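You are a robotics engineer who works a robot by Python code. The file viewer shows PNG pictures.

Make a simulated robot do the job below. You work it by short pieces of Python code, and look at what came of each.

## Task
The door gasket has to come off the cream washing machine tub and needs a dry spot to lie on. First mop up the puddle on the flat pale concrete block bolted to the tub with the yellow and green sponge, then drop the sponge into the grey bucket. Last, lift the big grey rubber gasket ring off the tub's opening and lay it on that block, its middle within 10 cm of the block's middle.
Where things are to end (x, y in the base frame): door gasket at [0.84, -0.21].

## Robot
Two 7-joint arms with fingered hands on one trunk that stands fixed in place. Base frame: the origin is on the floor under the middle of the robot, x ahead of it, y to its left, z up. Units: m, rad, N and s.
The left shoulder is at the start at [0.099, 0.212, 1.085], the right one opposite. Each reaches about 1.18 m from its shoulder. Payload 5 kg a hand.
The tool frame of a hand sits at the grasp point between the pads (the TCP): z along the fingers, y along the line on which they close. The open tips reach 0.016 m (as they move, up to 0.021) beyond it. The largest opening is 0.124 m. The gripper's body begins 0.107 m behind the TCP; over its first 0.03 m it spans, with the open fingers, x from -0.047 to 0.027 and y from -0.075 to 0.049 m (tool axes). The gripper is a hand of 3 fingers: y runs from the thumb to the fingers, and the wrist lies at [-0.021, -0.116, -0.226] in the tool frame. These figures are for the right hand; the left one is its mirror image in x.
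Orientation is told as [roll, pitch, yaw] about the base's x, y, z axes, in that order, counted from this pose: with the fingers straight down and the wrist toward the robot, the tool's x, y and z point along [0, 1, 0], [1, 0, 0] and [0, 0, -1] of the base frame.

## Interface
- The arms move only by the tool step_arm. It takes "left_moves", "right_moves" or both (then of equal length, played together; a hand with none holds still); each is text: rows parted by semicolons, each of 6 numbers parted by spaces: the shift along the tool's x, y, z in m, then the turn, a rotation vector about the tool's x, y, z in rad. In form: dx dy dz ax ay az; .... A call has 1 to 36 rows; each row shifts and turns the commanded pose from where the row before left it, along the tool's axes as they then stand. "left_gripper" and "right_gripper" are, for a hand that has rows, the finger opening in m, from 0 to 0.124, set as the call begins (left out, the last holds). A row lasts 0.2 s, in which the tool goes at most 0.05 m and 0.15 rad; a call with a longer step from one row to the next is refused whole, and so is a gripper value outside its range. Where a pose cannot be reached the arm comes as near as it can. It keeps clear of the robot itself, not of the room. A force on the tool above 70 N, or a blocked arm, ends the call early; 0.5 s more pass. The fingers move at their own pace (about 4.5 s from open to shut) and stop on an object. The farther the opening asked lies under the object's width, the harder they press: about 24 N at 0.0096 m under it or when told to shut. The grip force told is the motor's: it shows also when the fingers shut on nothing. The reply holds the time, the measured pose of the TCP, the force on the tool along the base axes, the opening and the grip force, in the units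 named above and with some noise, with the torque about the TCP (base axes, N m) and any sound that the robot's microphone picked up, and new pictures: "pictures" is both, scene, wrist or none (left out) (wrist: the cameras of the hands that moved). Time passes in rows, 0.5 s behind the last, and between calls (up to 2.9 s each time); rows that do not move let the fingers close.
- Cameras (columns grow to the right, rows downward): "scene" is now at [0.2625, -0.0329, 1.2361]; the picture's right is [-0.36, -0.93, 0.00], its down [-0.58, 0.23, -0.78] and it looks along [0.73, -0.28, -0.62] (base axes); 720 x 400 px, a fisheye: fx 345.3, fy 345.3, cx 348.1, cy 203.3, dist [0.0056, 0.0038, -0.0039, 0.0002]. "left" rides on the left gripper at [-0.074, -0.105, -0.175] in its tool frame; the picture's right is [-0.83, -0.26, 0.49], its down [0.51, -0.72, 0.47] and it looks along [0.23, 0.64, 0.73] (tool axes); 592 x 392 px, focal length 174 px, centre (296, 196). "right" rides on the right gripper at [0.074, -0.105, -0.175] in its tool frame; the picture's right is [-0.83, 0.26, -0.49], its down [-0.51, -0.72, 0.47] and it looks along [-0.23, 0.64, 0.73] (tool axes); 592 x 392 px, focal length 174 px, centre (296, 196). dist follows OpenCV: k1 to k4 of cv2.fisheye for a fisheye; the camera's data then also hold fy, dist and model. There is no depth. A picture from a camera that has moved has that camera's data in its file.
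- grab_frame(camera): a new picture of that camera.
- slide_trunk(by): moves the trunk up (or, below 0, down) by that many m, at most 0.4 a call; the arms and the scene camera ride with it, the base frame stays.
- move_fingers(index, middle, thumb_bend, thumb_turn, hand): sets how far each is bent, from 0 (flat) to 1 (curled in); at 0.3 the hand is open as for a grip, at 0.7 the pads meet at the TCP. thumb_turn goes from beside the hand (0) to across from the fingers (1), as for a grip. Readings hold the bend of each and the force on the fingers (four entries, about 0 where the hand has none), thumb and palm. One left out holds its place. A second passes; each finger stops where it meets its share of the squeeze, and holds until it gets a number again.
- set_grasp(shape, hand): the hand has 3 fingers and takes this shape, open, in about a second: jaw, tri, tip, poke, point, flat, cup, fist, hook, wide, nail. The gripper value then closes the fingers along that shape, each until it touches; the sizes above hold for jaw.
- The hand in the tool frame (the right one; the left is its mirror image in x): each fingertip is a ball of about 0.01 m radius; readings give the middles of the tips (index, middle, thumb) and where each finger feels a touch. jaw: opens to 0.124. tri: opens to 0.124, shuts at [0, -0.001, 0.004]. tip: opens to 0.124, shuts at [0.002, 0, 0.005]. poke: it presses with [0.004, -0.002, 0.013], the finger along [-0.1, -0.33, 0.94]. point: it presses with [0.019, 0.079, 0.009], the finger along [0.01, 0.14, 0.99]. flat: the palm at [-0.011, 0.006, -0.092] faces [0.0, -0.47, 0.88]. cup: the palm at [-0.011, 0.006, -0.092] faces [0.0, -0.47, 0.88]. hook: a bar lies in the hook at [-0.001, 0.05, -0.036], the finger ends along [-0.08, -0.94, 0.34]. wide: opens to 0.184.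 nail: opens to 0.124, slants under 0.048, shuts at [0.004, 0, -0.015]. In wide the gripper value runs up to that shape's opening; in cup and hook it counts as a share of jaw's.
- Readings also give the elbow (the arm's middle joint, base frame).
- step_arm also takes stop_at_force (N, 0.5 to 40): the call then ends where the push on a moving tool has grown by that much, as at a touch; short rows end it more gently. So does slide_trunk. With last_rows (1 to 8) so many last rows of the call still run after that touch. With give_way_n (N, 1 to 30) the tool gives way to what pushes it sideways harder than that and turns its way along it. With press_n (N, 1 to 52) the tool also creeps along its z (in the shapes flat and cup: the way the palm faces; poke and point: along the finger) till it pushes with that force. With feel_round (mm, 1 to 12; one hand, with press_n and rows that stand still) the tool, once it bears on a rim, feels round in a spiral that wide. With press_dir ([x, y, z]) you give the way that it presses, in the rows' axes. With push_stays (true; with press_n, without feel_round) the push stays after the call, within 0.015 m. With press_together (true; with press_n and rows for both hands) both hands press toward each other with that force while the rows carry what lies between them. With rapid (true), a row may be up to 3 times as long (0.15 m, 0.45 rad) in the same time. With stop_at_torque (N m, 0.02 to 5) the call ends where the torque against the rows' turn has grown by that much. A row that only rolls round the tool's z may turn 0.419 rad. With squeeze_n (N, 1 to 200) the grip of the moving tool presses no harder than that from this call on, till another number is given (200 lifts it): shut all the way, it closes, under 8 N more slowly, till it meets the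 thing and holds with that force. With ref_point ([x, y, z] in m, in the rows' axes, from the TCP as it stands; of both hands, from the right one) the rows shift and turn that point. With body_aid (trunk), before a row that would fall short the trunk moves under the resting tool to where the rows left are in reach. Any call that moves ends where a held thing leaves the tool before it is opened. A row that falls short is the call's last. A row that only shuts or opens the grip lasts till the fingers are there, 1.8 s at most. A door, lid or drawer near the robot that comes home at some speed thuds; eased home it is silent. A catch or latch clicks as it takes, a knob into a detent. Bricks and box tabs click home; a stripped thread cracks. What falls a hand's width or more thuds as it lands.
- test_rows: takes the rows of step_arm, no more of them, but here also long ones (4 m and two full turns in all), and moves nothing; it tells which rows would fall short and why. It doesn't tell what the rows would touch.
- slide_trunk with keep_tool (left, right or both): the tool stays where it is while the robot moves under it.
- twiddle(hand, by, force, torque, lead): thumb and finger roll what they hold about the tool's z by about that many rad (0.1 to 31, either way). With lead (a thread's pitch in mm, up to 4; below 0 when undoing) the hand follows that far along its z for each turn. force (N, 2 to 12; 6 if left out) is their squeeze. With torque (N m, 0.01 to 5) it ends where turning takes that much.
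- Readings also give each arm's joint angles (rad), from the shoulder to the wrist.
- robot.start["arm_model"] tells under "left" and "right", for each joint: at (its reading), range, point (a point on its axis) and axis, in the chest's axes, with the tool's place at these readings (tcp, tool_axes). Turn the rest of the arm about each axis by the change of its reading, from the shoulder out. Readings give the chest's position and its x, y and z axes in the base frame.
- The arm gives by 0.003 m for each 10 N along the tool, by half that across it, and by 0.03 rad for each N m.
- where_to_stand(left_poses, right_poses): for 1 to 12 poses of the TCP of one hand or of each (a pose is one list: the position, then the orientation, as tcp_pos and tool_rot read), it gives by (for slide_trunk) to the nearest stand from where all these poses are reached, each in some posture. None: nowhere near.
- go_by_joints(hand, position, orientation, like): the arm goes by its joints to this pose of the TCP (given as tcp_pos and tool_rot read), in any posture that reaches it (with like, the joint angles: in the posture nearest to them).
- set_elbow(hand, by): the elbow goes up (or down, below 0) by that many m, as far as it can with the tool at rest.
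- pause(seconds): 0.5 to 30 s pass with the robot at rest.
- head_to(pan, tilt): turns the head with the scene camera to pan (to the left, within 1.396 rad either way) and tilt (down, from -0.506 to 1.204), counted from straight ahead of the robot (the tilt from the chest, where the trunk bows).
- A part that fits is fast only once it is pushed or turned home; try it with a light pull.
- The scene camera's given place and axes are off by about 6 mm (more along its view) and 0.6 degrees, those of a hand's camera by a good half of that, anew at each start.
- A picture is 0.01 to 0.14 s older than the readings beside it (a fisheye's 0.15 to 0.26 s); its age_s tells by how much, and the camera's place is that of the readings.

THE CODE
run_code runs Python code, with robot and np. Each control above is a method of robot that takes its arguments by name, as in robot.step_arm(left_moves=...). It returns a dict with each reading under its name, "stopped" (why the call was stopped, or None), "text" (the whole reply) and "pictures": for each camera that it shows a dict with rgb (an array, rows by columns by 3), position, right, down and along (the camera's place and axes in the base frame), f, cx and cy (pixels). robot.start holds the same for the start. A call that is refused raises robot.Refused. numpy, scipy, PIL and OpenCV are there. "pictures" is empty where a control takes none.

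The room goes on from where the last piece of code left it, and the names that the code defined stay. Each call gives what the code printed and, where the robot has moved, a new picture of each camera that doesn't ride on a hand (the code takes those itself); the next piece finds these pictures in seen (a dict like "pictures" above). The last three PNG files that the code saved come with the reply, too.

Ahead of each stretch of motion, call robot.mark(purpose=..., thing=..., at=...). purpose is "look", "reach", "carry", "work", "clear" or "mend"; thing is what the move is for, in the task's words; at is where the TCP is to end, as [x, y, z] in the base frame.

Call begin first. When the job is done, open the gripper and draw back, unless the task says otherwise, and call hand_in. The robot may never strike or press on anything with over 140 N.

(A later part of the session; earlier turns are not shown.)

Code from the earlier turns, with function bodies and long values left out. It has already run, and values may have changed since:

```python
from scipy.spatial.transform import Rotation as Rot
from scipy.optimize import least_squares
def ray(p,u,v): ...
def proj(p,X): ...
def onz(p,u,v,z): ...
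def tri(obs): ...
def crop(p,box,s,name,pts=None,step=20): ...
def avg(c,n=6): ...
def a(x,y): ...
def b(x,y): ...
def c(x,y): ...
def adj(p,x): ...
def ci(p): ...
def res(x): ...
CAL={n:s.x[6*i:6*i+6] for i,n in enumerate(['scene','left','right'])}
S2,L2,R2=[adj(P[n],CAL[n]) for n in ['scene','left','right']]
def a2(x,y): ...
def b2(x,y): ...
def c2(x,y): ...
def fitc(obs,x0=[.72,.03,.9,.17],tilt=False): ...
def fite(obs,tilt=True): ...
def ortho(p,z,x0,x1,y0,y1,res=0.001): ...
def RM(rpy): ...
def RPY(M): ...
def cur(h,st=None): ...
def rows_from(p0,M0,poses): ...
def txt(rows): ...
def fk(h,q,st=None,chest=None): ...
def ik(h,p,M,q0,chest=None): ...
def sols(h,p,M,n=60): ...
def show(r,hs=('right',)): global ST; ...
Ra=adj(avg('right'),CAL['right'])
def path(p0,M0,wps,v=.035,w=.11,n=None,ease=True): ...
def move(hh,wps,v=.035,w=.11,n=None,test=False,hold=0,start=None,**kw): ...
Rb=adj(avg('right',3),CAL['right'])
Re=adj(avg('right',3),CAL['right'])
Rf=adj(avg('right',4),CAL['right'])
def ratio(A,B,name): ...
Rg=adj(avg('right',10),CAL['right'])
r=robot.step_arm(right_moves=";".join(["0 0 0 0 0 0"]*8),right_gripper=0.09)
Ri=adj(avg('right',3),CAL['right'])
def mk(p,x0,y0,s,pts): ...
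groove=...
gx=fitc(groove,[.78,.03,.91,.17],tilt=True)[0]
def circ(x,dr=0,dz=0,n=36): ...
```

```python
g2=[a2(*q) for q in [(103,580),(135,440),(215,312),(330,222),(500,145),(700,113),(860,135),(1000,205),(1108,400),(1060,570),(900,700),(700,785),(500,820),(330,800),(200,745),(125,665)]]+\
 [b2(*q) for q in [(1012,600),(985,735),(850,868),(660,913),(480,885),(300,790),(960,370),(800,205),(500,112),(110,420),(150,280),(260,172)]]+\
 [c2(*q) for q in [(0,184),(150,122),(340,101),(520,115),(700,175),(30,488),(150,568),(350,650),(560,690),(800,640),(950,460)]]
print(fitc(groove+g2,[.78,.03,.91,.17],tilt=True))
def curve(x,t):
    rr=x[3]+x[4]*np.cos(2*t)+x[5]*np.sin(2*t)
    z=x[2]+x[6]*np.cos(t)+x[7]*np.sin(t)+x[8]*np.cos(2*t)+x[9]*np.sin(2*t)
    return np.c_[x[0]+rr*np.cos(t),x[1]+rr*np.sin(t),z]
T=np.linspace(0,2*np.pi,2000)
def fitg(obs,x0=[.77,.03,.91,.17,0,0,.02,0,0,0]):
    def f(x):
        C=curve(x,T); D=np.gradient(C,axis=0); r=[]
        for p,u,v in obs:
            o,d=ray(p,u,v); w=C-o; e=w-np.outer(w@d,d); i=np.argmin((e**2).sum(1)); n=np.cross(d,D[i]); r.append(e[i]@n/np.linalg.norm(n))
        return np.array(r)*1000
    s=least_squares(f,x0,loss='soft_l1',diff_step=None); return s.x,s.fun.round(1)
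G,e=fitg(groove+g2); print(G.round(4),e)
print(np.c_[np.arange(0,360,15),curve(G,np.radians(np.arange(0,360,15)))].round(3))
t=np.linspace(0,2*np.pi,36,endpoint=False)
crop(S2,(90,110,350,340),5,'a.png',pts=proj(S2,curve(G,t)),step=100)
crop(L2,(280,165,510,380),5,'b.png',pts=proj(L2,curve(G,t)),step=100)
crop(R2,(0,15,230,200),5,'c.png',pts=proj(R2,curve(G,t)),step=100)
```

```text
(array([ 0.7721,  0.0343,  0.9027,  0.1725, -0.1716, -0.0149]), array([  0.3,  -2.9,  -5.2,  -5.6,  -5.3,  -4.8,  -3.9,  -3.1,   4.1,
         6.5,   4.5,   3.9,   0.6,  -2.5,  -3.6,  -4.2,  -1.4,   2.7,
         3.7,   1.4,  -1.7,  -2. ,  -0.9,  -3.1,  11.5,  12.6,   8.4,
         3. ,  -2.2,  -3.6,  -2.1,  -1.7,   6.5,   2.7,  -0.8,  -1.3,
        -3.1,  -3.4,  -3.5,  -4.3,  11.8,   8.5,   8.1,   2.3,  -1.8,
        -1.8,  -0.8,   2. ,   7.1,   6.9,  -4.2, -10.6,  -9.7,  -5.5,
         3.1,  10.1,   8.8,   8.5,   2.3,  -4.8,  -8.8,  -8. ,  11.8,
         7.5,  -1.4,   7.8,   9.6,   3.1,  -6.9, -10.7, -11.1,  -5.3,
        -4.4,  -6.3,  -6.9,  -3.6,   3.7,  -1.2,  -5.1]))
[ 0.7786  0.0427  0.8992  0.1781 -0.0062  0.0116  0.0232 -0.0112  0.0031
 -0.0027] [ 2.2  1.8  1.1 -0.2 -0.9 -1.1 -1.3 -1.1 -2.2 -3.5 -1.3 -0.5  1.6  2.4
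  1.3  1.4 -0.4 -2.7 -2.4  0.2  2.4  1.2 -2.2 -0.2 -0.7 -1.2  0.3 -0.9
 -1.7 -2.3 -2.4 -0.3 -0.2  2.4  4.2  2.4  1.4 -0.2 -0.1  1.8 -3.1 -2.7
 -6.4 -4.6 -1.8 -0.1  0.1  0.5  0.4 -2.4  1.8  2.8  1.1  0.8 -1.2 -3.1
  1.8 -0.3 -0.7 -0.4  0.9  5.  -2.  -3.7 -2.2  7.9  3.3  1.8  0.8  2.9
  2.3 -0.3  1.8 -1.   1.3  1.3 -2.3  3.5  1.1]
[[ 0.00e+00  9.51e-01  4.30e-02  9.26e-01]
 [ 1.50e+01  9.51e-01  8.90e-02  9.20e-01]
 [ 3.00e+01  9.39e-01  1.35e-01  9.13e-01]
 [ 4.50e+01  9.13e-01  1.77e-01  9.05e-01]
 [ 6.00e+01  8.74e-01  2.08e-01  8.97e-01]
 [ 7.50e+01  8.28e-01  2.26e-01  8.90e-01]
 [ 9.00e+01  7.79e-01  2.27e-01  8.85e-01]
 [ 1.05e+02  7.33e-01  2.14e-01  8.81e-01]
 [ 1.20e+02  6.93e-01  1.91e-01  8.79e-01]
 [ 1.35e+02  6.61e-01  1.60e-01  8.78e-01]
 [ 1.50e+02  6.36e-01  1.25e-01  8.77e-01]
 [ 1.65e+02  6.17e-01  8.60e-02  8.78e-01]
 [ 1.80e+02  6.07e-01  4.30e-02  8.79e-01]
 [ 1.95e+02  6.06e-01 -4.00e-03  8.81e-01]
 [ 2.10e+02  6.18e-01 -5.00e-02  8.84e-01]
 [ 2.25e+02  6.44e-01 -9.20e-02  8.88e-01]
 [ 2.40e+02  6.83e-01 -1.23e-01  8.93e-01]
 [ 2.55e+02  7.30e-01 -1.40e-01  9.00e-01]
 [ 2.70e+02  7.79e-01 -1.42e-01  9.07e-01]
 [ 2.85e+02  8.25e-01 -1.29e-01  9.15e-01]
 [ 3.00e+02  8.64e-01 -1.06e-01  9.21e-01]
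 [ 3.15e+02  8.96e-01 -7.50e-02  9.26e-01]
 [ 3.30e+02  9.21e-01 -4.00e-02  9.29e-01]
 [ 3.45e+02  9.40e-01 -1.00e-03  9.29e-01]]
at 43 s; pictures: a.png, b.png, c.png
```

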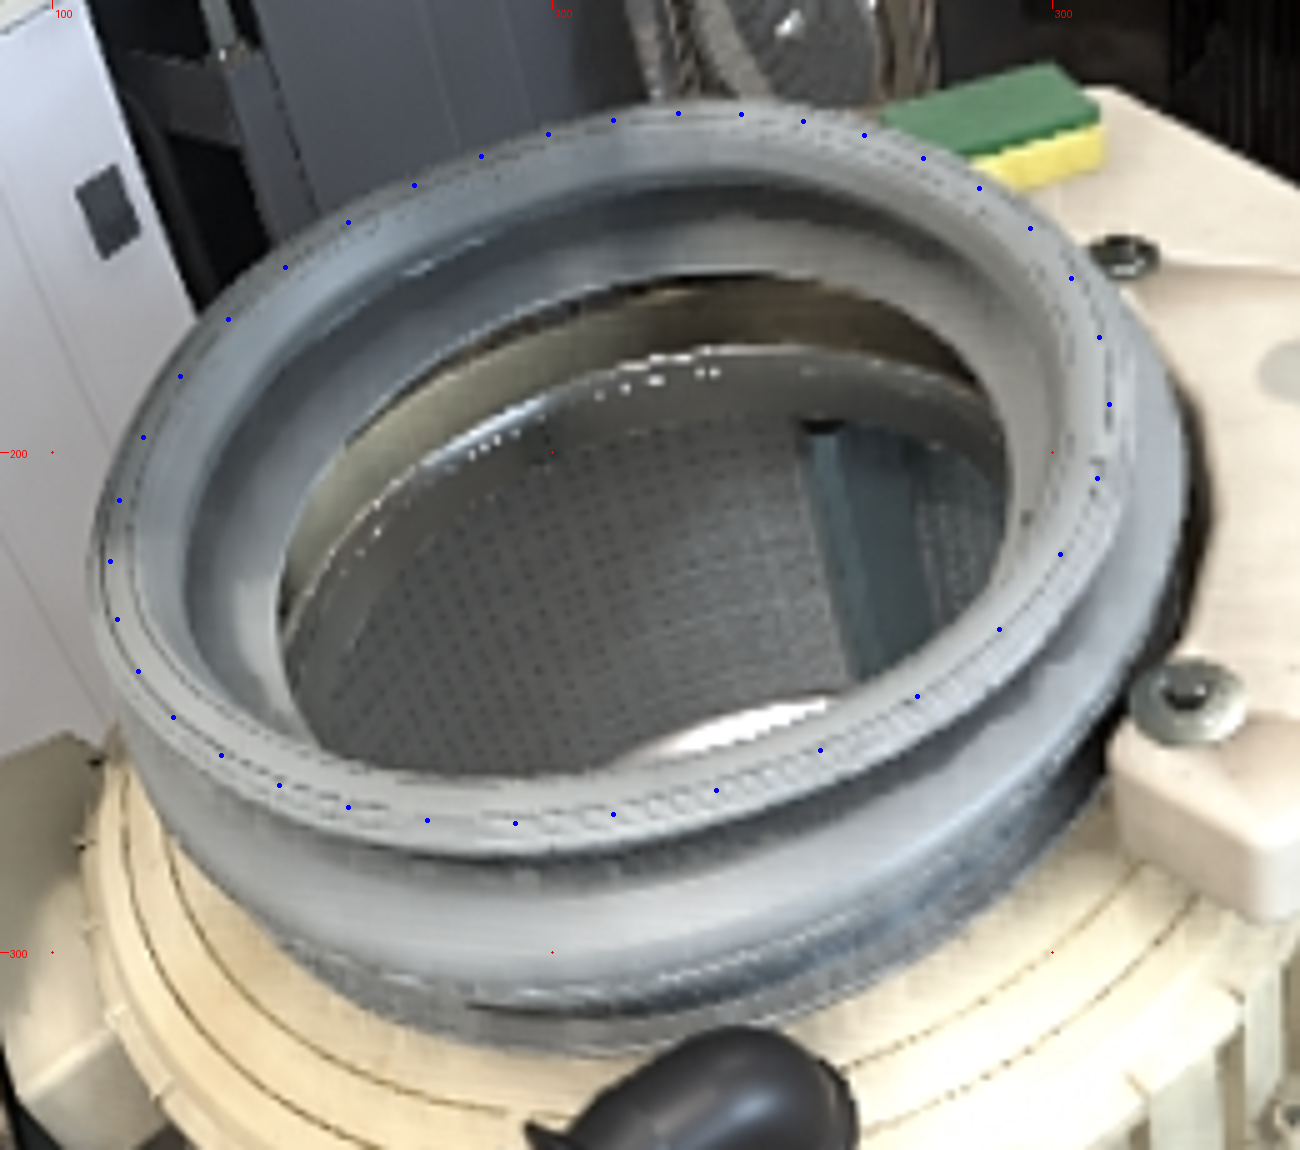

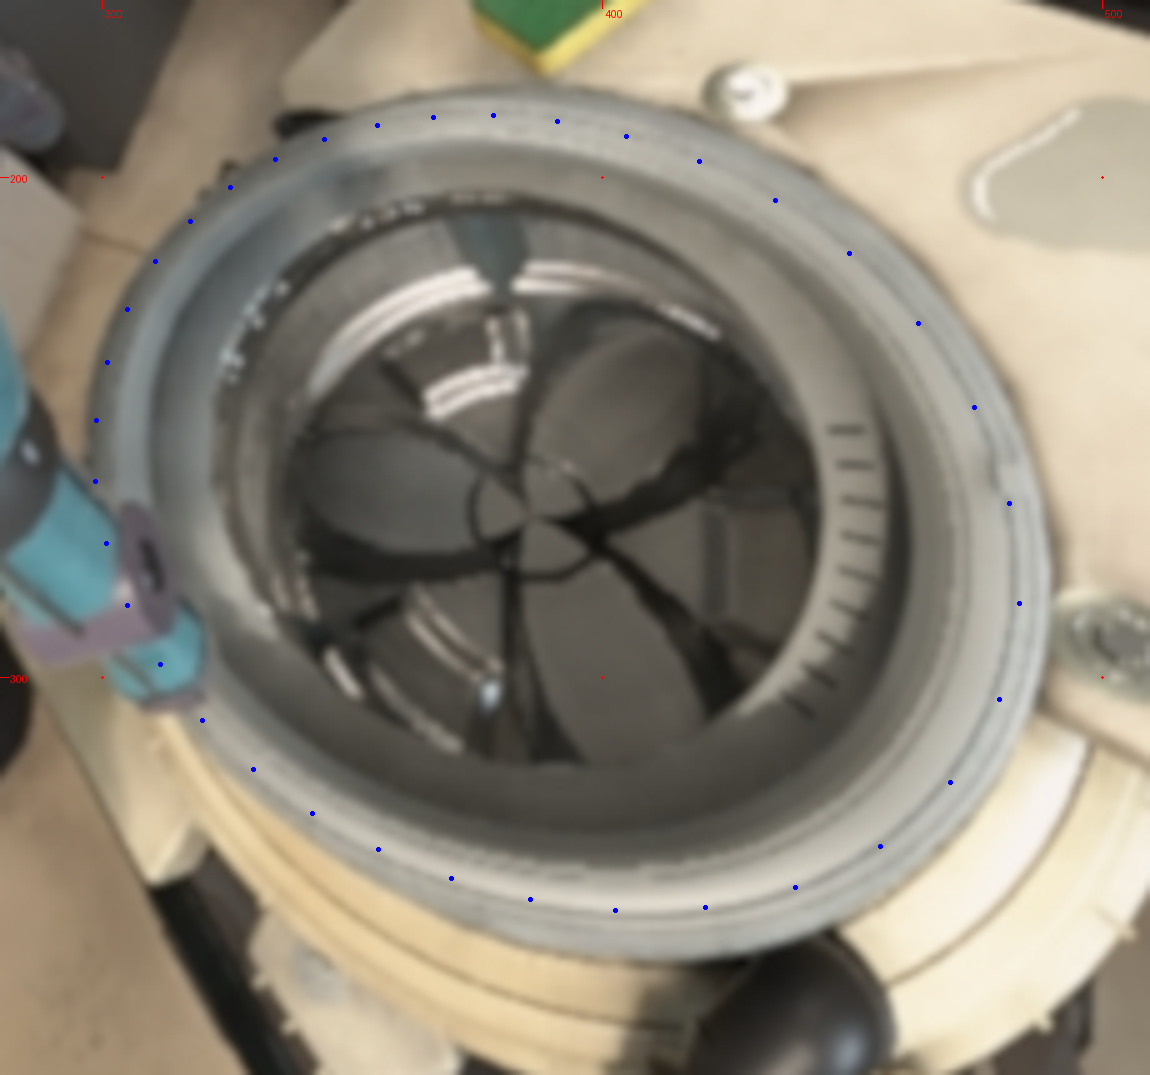

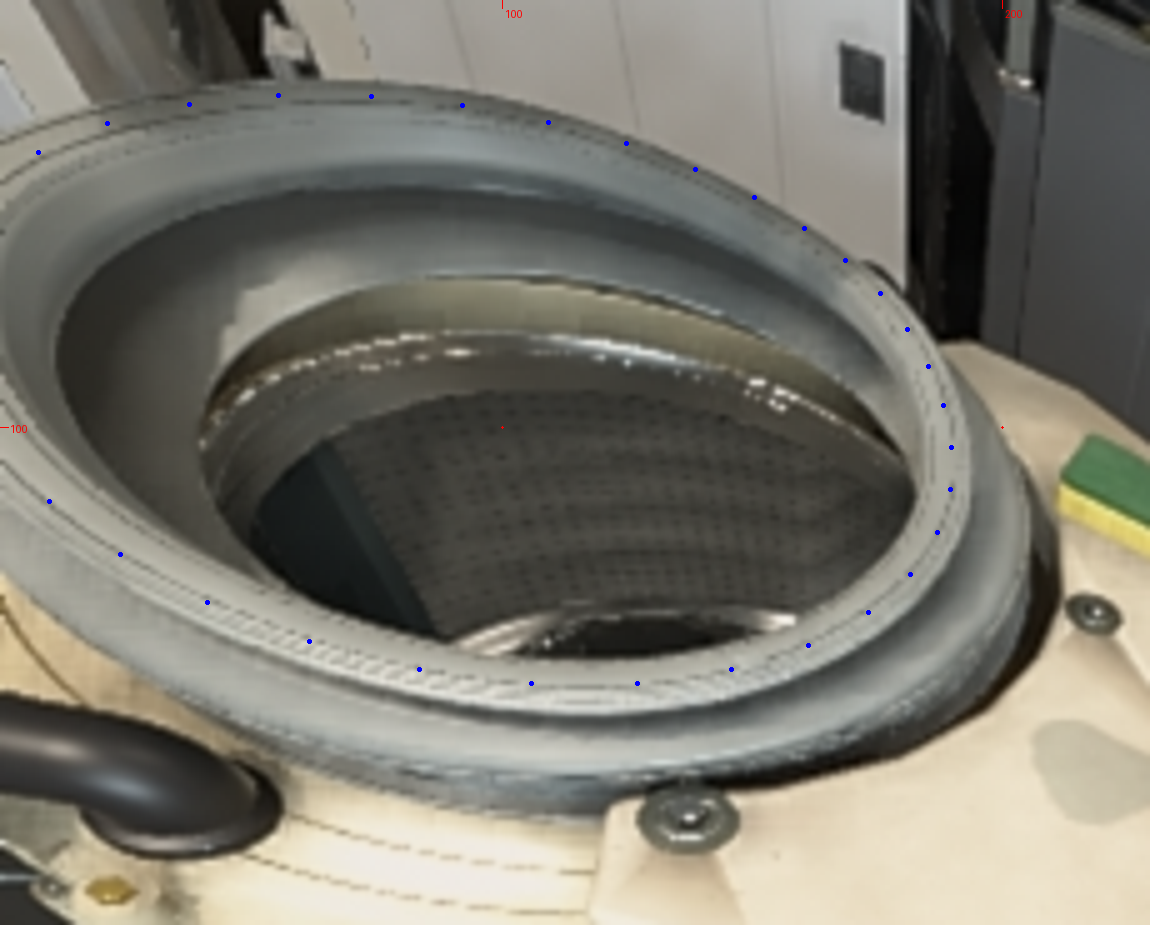

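```python
np.set_printoptions(suppress=True)
nrm=np.array([-.13,.063,1.]); nrm/=np.linalg.norm(nrm)
def fit_off(obs):
    C0=curve(G,T); rad=C0-G[:3]; rad/=np.linalg.norm(rad,axis=1)[:,None]
    def f(x):
        C=C0+x[0]*rad+x[1]*nrm; D=np.gradient(C,axis=0); r=[]
        for p,u,v in obs:
            o,d=ray(p,u,v); w=C-o; e=w-np.outer(w@d,d); i=np.argmin((e**2).sum(1)); n=np.cross(d,D[i]); r.append(e[i]@n/np.linalg.norm(n))
        return np.array(r)*1000
    s=least_squares(f,[0.01,-.02],loss='soft_l1'); return s.x.round(4),s.fun.round(1)
belly=mk(Rb,0,60,4,[(905,720),(915,900),(895,1150),(850,520)])+mk(Re,0,0,4,[(400,868),(700,800),(900,715),(1040,610)])+mk(Rg,0,0,5,[(600,803),(900,745),(1100,650)])+mk(Ra,0,90,4,[(845,780),(830,950),(780,1130),(810,545)])+mk(Rf,0,0,4,[(520,1190),(700,1065),(880,890),(990,700)])
print('belly',fit_off(belly))
oe=mk(Rb,0,60,4,[(680,620),(700,850),(685,1100),(650,1320)])+mk(Re,0,0,4,[(500,720),(750,655),(950,535)])+mk(Rg,0,0,5,[(500,670),(800,635),(1000,550)])+mk(Ra,0,90,4,[(706,780),(690,980),(640,1190)])+mk(Rf,0,0,4,[(400,1105),(650,922),(850,715)])
print('outer edge',fit_off(oe))
ie=mk(Rb,0,60,4,[(455,650),(458,850),(420,1100),(365,1320)])+mk(Re,0,0,4,[(500,595),(750,535),(900,450)])+mk(Rg,0,0,5,[(500,566),(800,535),(1000,440)])+mk(Ra,0,90,4,[(582,780),(560,970),(520,1090)])+mk(Rf,0,0,4,[(400,890),(650,720),(780,560)])
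print('inner edge',fit_off(ie))
bot=mk(Rg,0,0,5,[(0,830),(200,870),(430,897),(1050,760),(1140,660)])+mk(Re,0,0,4,[(0,918),(280,935)])+[a2(*q) for q in [(300,970),(420,1030),(580,1058),(850,1000),(1000,900)]]+[c2(*q) for q in [(400,800),(580,818)]]
print('bottom',fit_off(bot))
RT=Rot.from_rotvec(np.cross([0,0,1],nrm)).as_matrix()
def rimpose(deg,dr,dz):
    t=np.radians(deg); p=curve(G,np.array([t]))[0]; tg=curve(G,np.array([t+.01]))[0]-p
    y=np.cross(nrm,tg); y/=np.linalg.norm(y); z=-nrm; x=np.cross(y,z)
    return p-dr*y+dz*nrm,np.c_[x,y,z]
GR=rimpose(274,-.007,-.018); GL=rimpose(89,-.008,-.018)
print(GR[0],RPY(GR[1]),GL[0],RPY(GL[1]))
def move2(wl,wr,n,test=False,hold=0,**kw):
    a={}
    for hh,wps in (('left',wl),('right',wr)):
        p0,M0=cur(hh); rows=rows_from(p0,M0,path(p0,M0,wps,n=n))+[np.zeros(6)]*hold
        if test: print(hh,max(np.linalg.norm(q[:3]) for q in rows),max(np.linalg.norm(q[3:]) for q in rows))
        a[hh+'_moves']=txt(rows)
    if test: print(robot.test_rows(**a)['text']); return
    r=robot.step_arm(**a,**kw); show(r,('left','right')); return r
wl=[(GL[0]+.085*nrm,GL[1])]
wr=[([.28,-.595,.47],[0,0,-.6]),([.45,-.56,.8],[0,0,.05]),([.64,-.37,1.0],[0,0,.9]),(GR[0]+.085*nrm,GR[1])]
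move2(wl,wr,36,test=True)
# whole later way, in long rows
cg=np.array([.787,.037,.86])
def carried(g,c,f):
    Rr=Rot.from_rotvec(-f*Rot.from_matrix(RT).as_rotvec()).as_matrix()
    return np.array(c)+Rr@(g[0]-cg),Rr@g[1]
for hh,w,g in (('left',wl,GL),('right',wr,GR)):
    ps=[(np.array(p),RM(M) if np.ndim(M)==1 else M) for p,M in w]+[g,carried(g,[.787,.037,.97],1),carried(g,[.84,-.21,.97],1),carried(g,[.84,-.21,.88],1)]
    print(robot.test_rows(**{hh+'_moves':txt(rows_from(*cur(hh),ps))})['text'])
```

```text
belly (array([ 0.0355, -0.0143]), array([-1.3, -0.8,  0.5,  0.5,  2.7,  2.6,  1.8, -0.2, -5. , -4.5, -6. ,
       -5.4, -3.8, -0.3, -6.2,  9. ,  6.6,  4. ,  2.9]))
outer edge (array([ 0.01  , -0.0047]), array([ 1.3,  0.5, -0.2, -0.8, -1.6, -0.2,  2.1, -2.4, -0.3,  2. , -0.7,
       -1.3, -2. ,  0.9,  1.9,  0.7]))
inner edge (array([-0.0133,  0.0005]), array([ 0.5, -0.2, -0.5, -0.9, -1.8,  0.1,  1.1, -1.8,  0.3,  0.1, -1.4,
       -1.3,  0.2,  2. ,  1.7,  1.8]))
bottom (array([ 0.0294, -0.0742]), array([-0.9,  0.6,  0.3, -0.2, -0.4,  7.5,  6.5, -2.7, -6.4, -8.6, -5.5,
        0.6,  1.5,  4.8]))
[ 0.7923341  -0.13379908  0.89097722] [-0.11424353  0.08697468  1.76752295] [0.7850092  0.21830556 0.86801374] [ 0.12179661 -0.07600933 -1.4667898 ]
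left 0.0075084390413648686 0.042641998608273286
right 0.03827901353272353 0.10641631052048246
every row is in reach
left fingertips at the last pose, as now bent (base frame): [[0.773, 0.152, 0.953], [0.798, 0.155, 0.955], [0.767, 0.295, 0.945]]
right fingertips at the last pose, as now bent (base frame): [[0.765, -0.078, 0.963], [0.789, -0.072, 0.965], [0.794, -0.184, 0.975]]
every row is in reach
left fingertips at the last pose, as now bent (base frame): [[0.84, -0.101, 0.896], [0.865, -0.098, 0.895], [0.833, 0.042, 0.897]]
every row is in reach
right fingertips at the last pose, as now bent (base frame): [[0.83, -0.331, 0.892], [0.855, -0.325, 0.892], [0.861, -0.437, 0.894]]
at 43 s; pictures: scene
```

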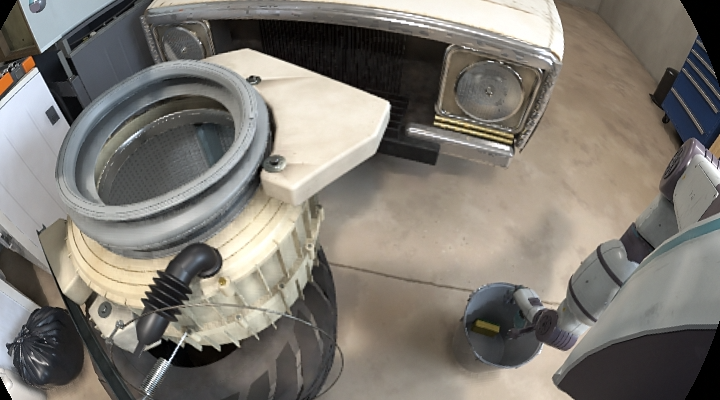

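```python
GR=rimpose(274,-.004,-.014); GL=rimpose(89,-.005,-.014)
wl=[(GL[0]+.07*nrm,GL[1])]
wr=[([.28,-.595,.47],[0,0,-.6]),([.45,-.56,.8],[0,0,.05]),([.64,-.37,.99],[0,0,.9]),(GR[0]+.07*nrm,GR[1])]
robot.mark(purpose="reach",thing="door gasket",at=GR[0].round(3).tolist())
r=move2(wl,wr,34,left_gripper=.062,right_gripper=.062,squeeze_n=200)
Rj=adj(avg('right',4),CAL['right']); Sj=adj(avg('scene',4),CAL['scene']); Lj=adj(avg('left',4),CAL['left'])
t=np.linspace(0,2*np.pi,72,endpoint=False)
crop(Rj,(0,0,592,392),2,'a.png',step=100,pts=proj(Rj,curve(G,t)))
crop(Lj,(0,0,592,392),2,'b.png',step=100,pts=proj(Lj,curve(G,t)))
```

```text
t 50.5 stopped: None
left {'tcp_pos': [0.7756, 0.2266, 0.9417], 'tool_rot': [0.12, -0.073, -1.463], 'ft_force': [0.5, 0.2, -0.6], 'moment': [0.04, -0.01, 0.0], 'width': 0.0609, 'finger_force': 0.0, 'shape': 'jaw', 'bend': [0.5, 0.5, 0.5, 1.0], 'finger forces': [0.0, 0.1, 0.0, 0.0, 0.0, 0.1], 'fingertips': [[-0.0074, 0.0398, 0.0056], [0.0142, 0.0412, 0.0054], [0.0006, -0.042, 0.0029]], 'joint angles': [1.756, 0.855, -0.754, 1.656, 1.742, -1.459, -0.801], 'elbow': [0.408, 0.5565, 0.9651]}
right {'tcp_pos': [0.7865, -0.1326, 0.9626], 'tool_rot': [-0.114, 0.086, 1.763], 'ft_force': [-0.7, 0.3, -0.8], 'moment': [0.01, -0.02, 0.01], 'width': 0.0622, 'finger_force': 0.1, 'shape': 'jaw', 'bend': [0.5, 0.5, 0.51, 1.0], 'finger forces': [0.0, 0.1, 0.0, 0.1, 0.1, 0.0], 'fingertips': [[0.0088, 0.0405, 0.005], [-0.0161, 0.0414, 0.005], [-0.001, -0.0415, 0.0042]], 'joint angles': [-0.372, 2.487, 0.939, 1.545, -0.597, 1.031, 1.831], 'elbow': [0.4466, -0.4806, 1.2817]}
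left joints allow a turn about the tool's z of: [2.269, -3.491]
right joints allow a turn about the tool's z of: [0.873, -0.698]
trunk travel left (down, up): [-0.274, 0.289]
chest position: [0.0834, 0.0006, 1.0965]
at 50 s; pictures: scene, a.png, b.png
```

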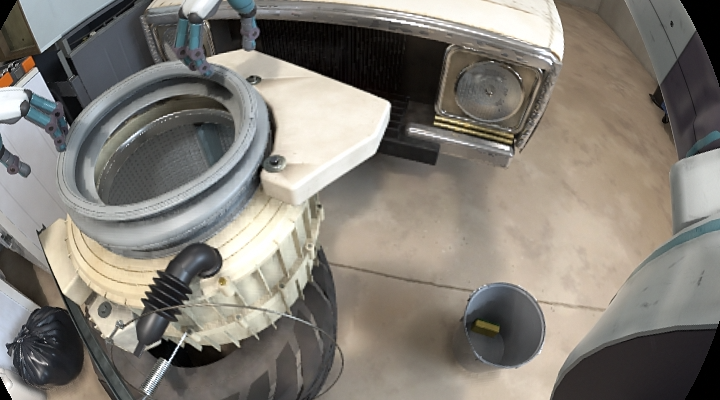

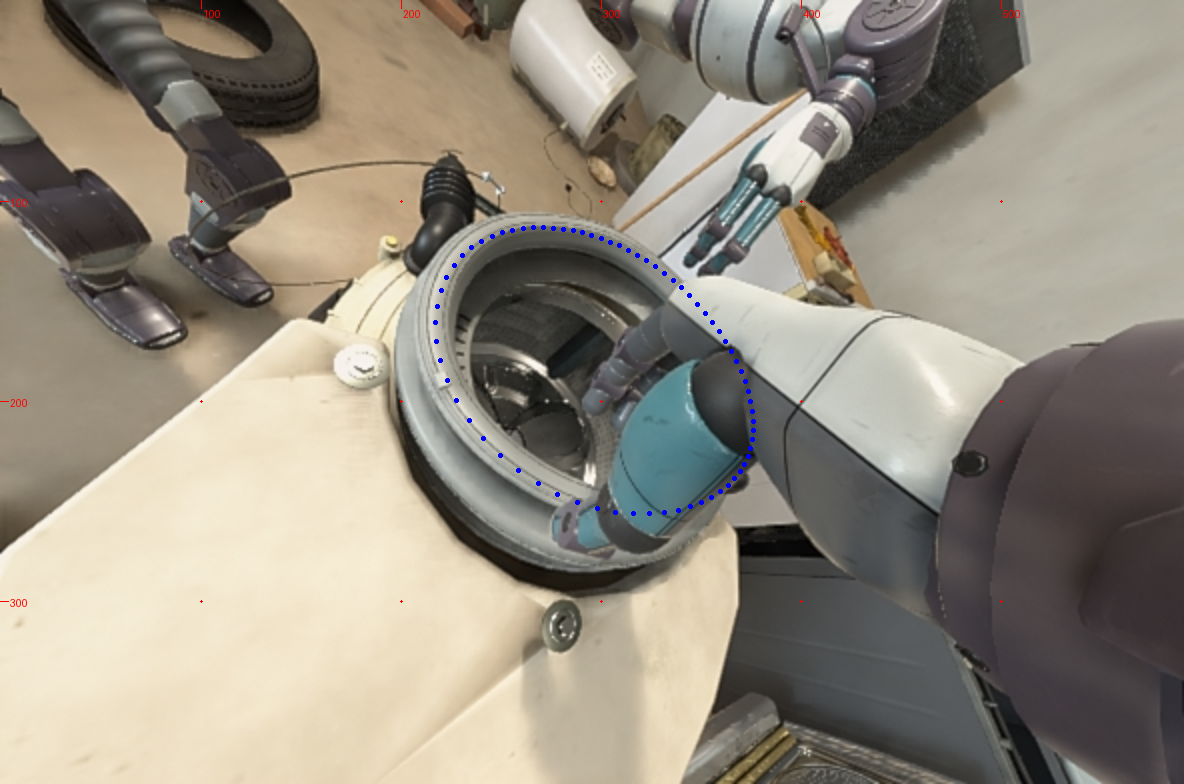

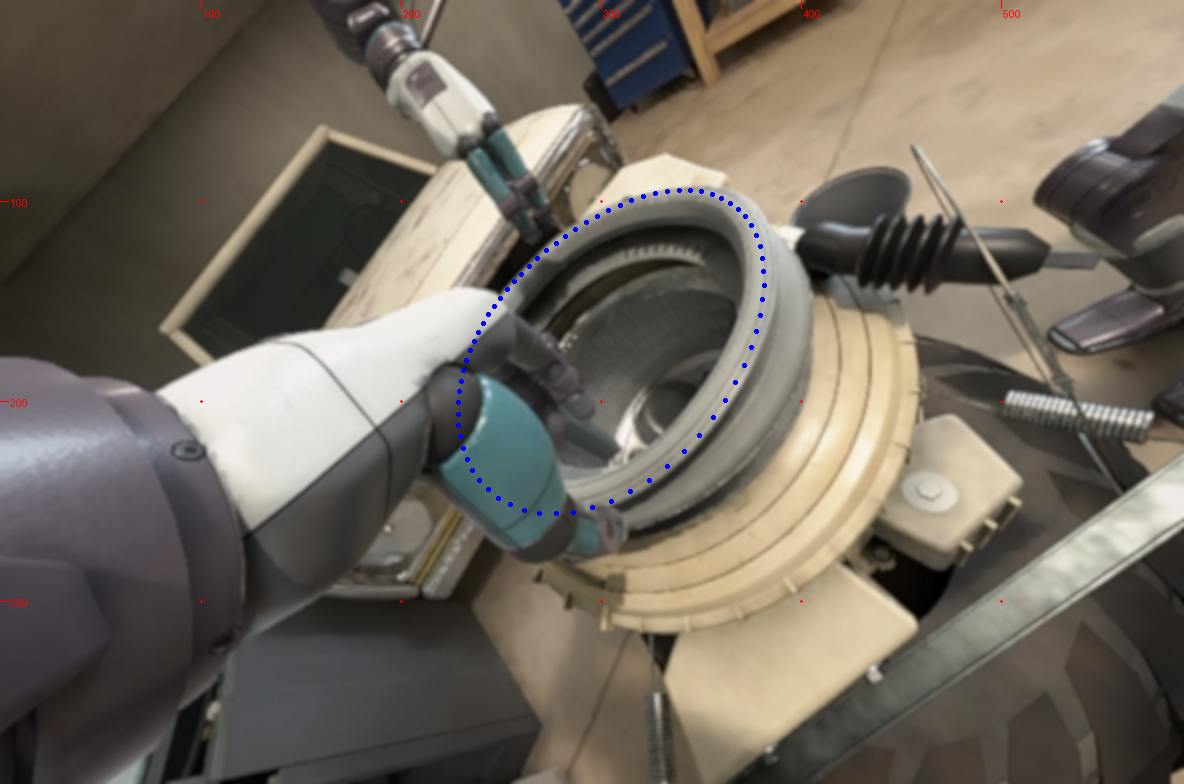

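```python
crop(Rj,(185,95,385,310),6,'a.png',step=100)
crop(Lj,(240,80,430,290),6,'b.png',step=100)
```

```text
at 50 s; pictures: a.png, b.png
```

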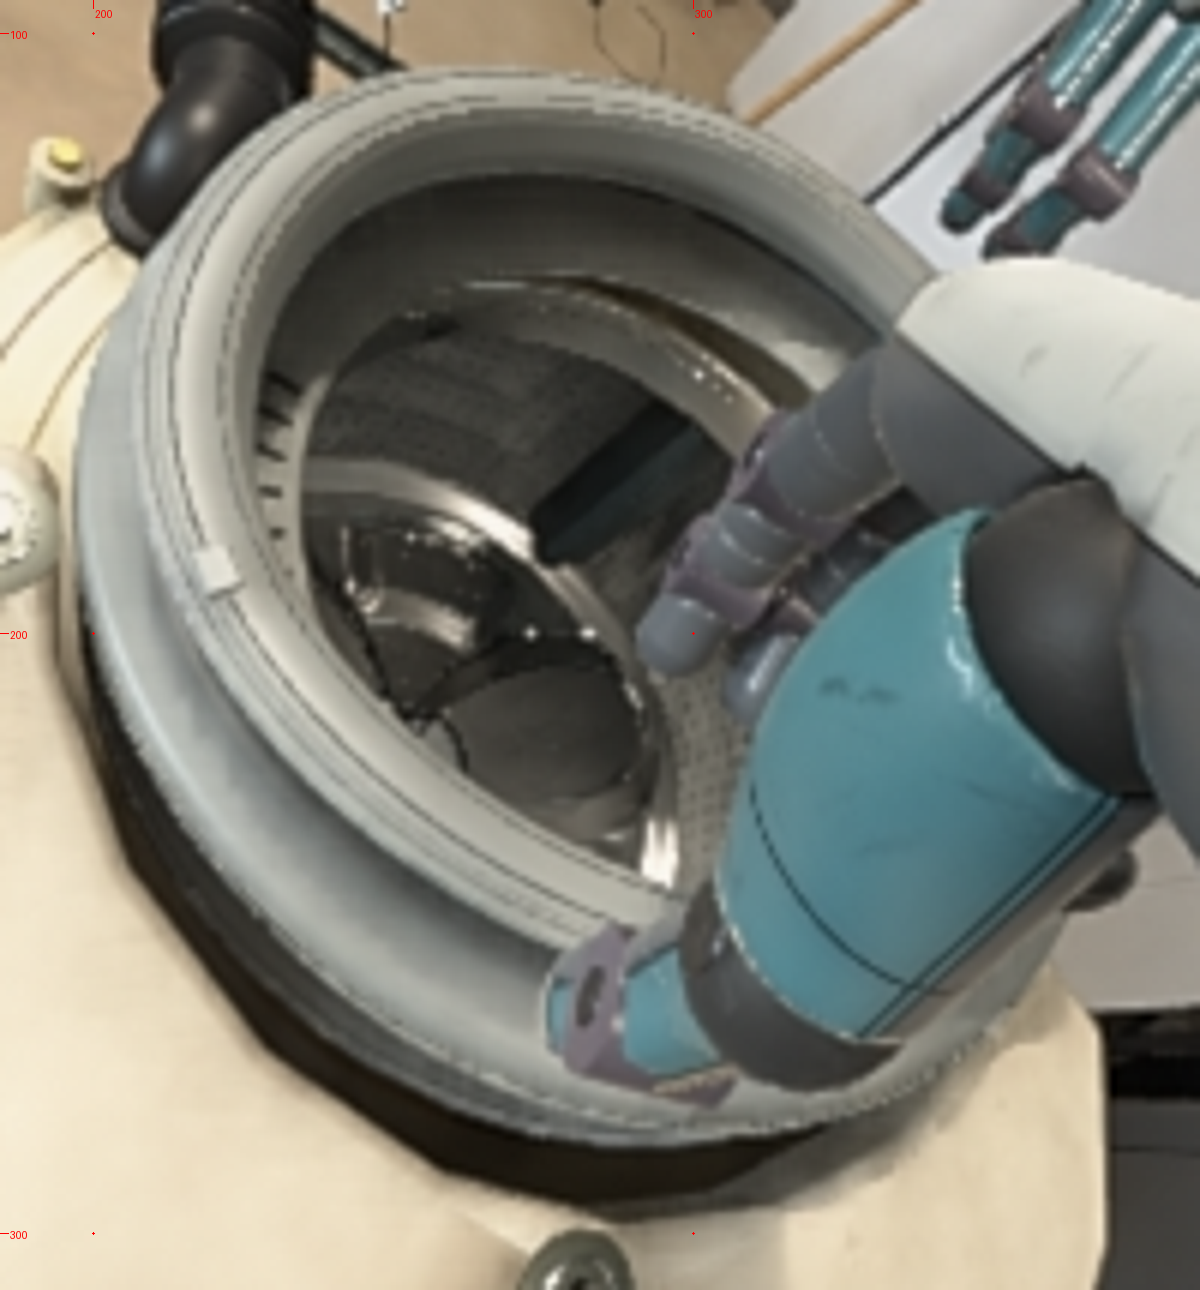

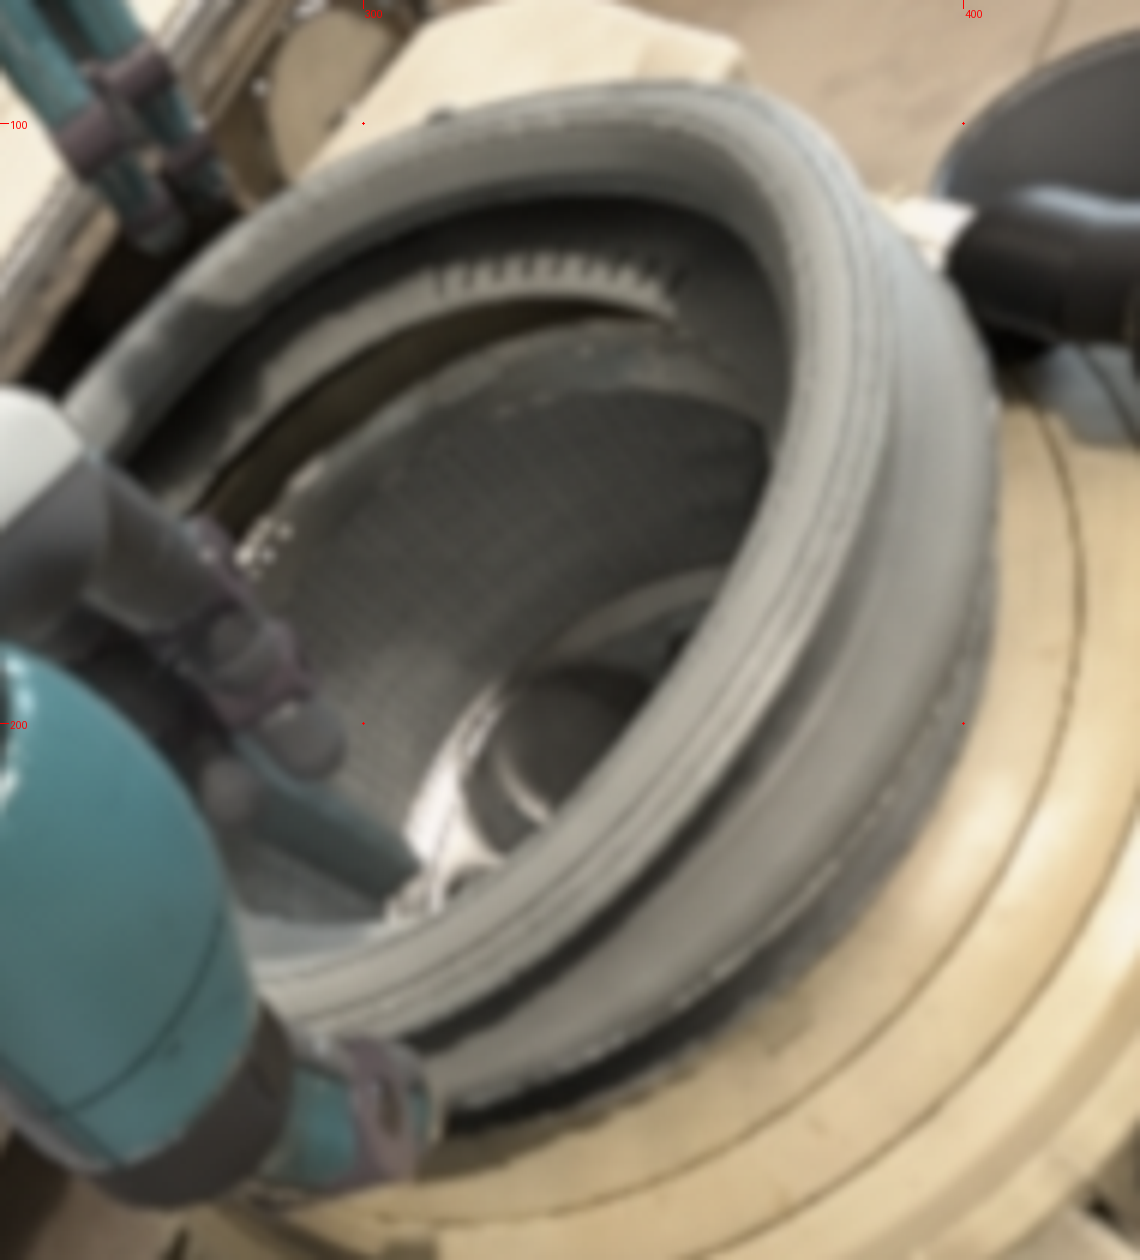

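```python
g3=mk(Rj,185,95,6,[(580,910),(450,835),(330,730),(240,610),(180,460),(172,350),(215,220),(320,122),(480,82),(620,92)])+\
 mk(Lj,240,80,6,[(330,1018),(450,968),(570,880),(680,755),(770,620),(835,470),(858,330),(840,220),(780,135),(680,97),(500,113),(320,183)])
def curve(x,t):
    x=np.r_[x,np.zeros(14-len(x))]
    rr=x[3]+x[4]*np.cos(2*t)+x[5]*np.sin(2*t)+x[10]*np.cos(3*t)+x[11]*np.sin(3*t)
    z=x[2]+x[6]*np.cos(t)+x[7]*np.sin(t)+x[8]*np.cos(2*t)+x[9]*np.sin(2*t)+x[12]*np.cos(3*t)+x[13]*np.sin(3*t)
    return np.c_[x[0]+rr*np.cos(t),x[1]+rr*np.sin(t),z]
G,e=fitg(groove+g2+g3,np.r_[G[:10],0,0,0,0]); print(G.round(4),e)
print(np.c_[np.arange(0,360,15),curve(G,np.radians(np.arange(0,360,15)))].round(3))
bR=mk(Re,0,0,4,[(700,800),(900,715)])+mk(Rg,0,0,5,[(900,745),(1100,650)])+mk(Rf,0,0,4,[(520,1190),(700,1065),(880,890)])+mk(Rj,185,95,6,[(260,915),(400,1035),(540,1108)])
print('belly R',fit_off(bR))
print('inner lower edge R',fit_off(mk(Lj,240,80,6,[(200,375),(300,290),(420,225)])+mk(Rj,185,95,6,[(330,645),(400,725)])+mk(Rf,0,0,4,[(100,1005),(250,955)])))
print('belly L',fit_off(mk(Lj,240,80,6,[(600,1050),(720,975),(830,870)])+[b2(88,420),b2(100,340)]))
print('bottom',fit_off(bot+mk(Lj,240,80,6,[(500,1130),(700,1060),(850,910),(960,730)])))
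```

```text
[ 0.7758  0.0398  0.9026  0.1769 -0.0044  0.009   0.0212 -0.0079  0.0042
 -0.0036  0.0006 -0.0001 -0.0015  0.004 ] [ 1.8  2.3  2.3  1.   0.1 -0.5 -1.  -1.1 -0.3 -1.6  0.  -0.7  0.2  1.4
  2.2  1.1  1.1 -0.5 -0.4  0.2  0.8 -0.6 -2.  -0.1 -1.5 -2.5 -1.2 -1.
 -0.5 -1.5 -2.3 -0.6 -0.1  1.9  3.   0.9  0.8  0.3 -0.1  0.4 -6.7 -5.9
 -5.6 -1.4 -0.4 -2.   0.2  2.5  0.1 -0.8  3.1  0.5 -3.9 -3.5 -2.6 -4.7
  1.9  0.4  1.4  3.4  5.7  7.8 -1.9 -2.7 -2.1  3.1  1.6  1.2  1.6  0.8
  2.   2.3  4.1  0.6  1.3  2.1 -0.2  3.1  1.3  0.4  0.2 -0.4 -1.5 -3.8
 -5.7 -7.2 -6.  -0.9 -1.3 -1.1  0.3  2.   3.2  1.5 -0.8 -1.6 -0.4  0.5
  0.4  0.2  0.1]
[[  0.      0.949   0.04    0.927]
 [ 15.      0.948   0.086   0.925]
 [ 30.      0.934   0.131   0.92 ]
 [ 45.      0.907   0.171   0.912]
 [ 60.      0.869   0.201   0.903]
 [ 75.      0.824   0.218   0.893]
 [ 90.      0.776   0.221   0.886]
 [105.      0.73    0.211   0.884]
 [120.      0.69    0.189   0.885]
 [135.      0.657   0.159   0.887]
 [150.      0.631   0.123   0.89 ]
 [165.      0.613   0.083   0.89 ]
 [180.      0.604   0.04    0.887]
 [195.      0.605  -0.006   0.884]
 [210.      0.618  -0.051   0.883]
 [225.      0.644  -0.092   0.886]
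 [240.      0.682  -0.123   0.892]
 [255.      0.728  -0.139   0.901]
 [270.      0.776  -0.141   0.91 ]
 [285.      0.821  -0.13    0.918]
 [300.      0.861  -0.108   0.923]
 [315.      0.894  -0.079   0.925]
 [330.      0.92   -0.044   0.926]
 [345.      0.939  -0.004   0.927]]
belly R (array([ 0.0296, -0.0299]), array([ 4.6,  1.6,  0.1, -5.7,  5.7,  3. , -0.4, -0.6, -4. , -6.5]))
inner lower edge R (array([-0.0278, -0.0245]), array([ 1. ,  0.2, -2.1, -2.8, -1.2,  2.6,  1.4]))
belly L (array([ 0.0276, -0.0257]), array([ 2.8, -0.1, -2.5,  1. , -0.9]))
bottom (array([ 0.0248, -0.081 ]), array([ -2.8,   0.1,   1.5,  -2.6,  -4.3,   5.3,   5.5,  -7.4, -12. ,
       -14.1,  -7.1,   1.4,   0.3,   6.2,   7.7,   1.9,   1.2,  -3.2]))
at 50 s; pictures: none, as the robot has not moved
```

```python
GR=rimpose(274,-.006,-.011); GL=rimpose(89,-.006,-.011)
print(GR[0],RPY(GR[1]),GL[0],RPY(GL[1]))
robot.mark(purpose="reach",thing="door gasket",at=GR[0].round(3).tolist())
r=move2([GL],[GR],10,stop_at_force=5)
Rk=adj(avg('right',3),CAL['right']); Sk=adj(avg('scene',4),CAL['scene']); Lk=adj(avg('left',3),CAL['left'])
crop(Rk,(150,60,450,330),4,'a.png',step=100)
crop(Lk,(150,60,450,330),4,'b.png',step=100)
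crop(Sk,(0,40,320,260),4,'c.png',step=100)
```

```text
[ 0.78874212 -0.134361    0.90118269] [-0.11605077  0.08454332  1.7464244 ] [0.78081794 0.21492925 0.87633064] [ 0.12448643 -0.07150385 -1.50328763]
t 53.8 stopped: None
left {'tcp_pos': [0.7801, 0.2149, 0.8754], 'tool_rot': [0.127, -0.079, -1.509], 'ft_force': [-0.7, 0.2, 0.5], 'moment': [-0.02, 0.01, 0.0], 'width': 0.0609, 'finger_force': 0.0, 'shape': 'jaw', 'bend': [0.5, 0.5, 0.5, 1.0], 'finger forces': [0.1, 0.0, 0.0, 0.1, 0.1, 0.0], 'fingertips': [[-0.0074, 0.0398, 0.0056], [0.0142, 0.0412, 0.0054], [0.0006, -0.042, 0.0029]], 'joint angles': [1.677, 0.845, -0.784, 1.646, 1.723, -1.393, -0.895], 'elbow': [0.401, 0.554, 0.9397]}
right {'tcp_pos': [0.7882, -0.1338, 0.9008], 'tool_rot': [-0.115, 0.086, 1.755], 'ft_force': [0.2, 0.4, -0.5], 'moment': [0.04, 0.0, 0.0], 'width': 0.0622, 'finger_force': 0.1, 'shape': 'jaw', 'bend': [0.5, 0.5, 0.51, 1.0], 'finger forces': [0.1, 0.1, 0.0, 0.1, 0.1, 0.0], 'fingertips': [[0.0088, 0.0405, 0.005], [-0.0161, 0.0414, 0.005], [-0.001, -0.0415, 0.0042]], 'joint angles': [-0.438, 2.484, 0.913, 1.566, -0.623, 0.946, 1.806], 'elbow': [0.458, -0.4843, 1.2537]}
left joints allow a turn about the tool's z of: [2.269, -3.491]
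right joints allow a turn about the tool's z of: [0.698, -0.698]
trunk travel left (down, up): [-0.274, 0.289]
chest position: [0.0832, 0.0007, 1.0967]
at 54 s; pictures: scene, a.png, b.png, c.png
```

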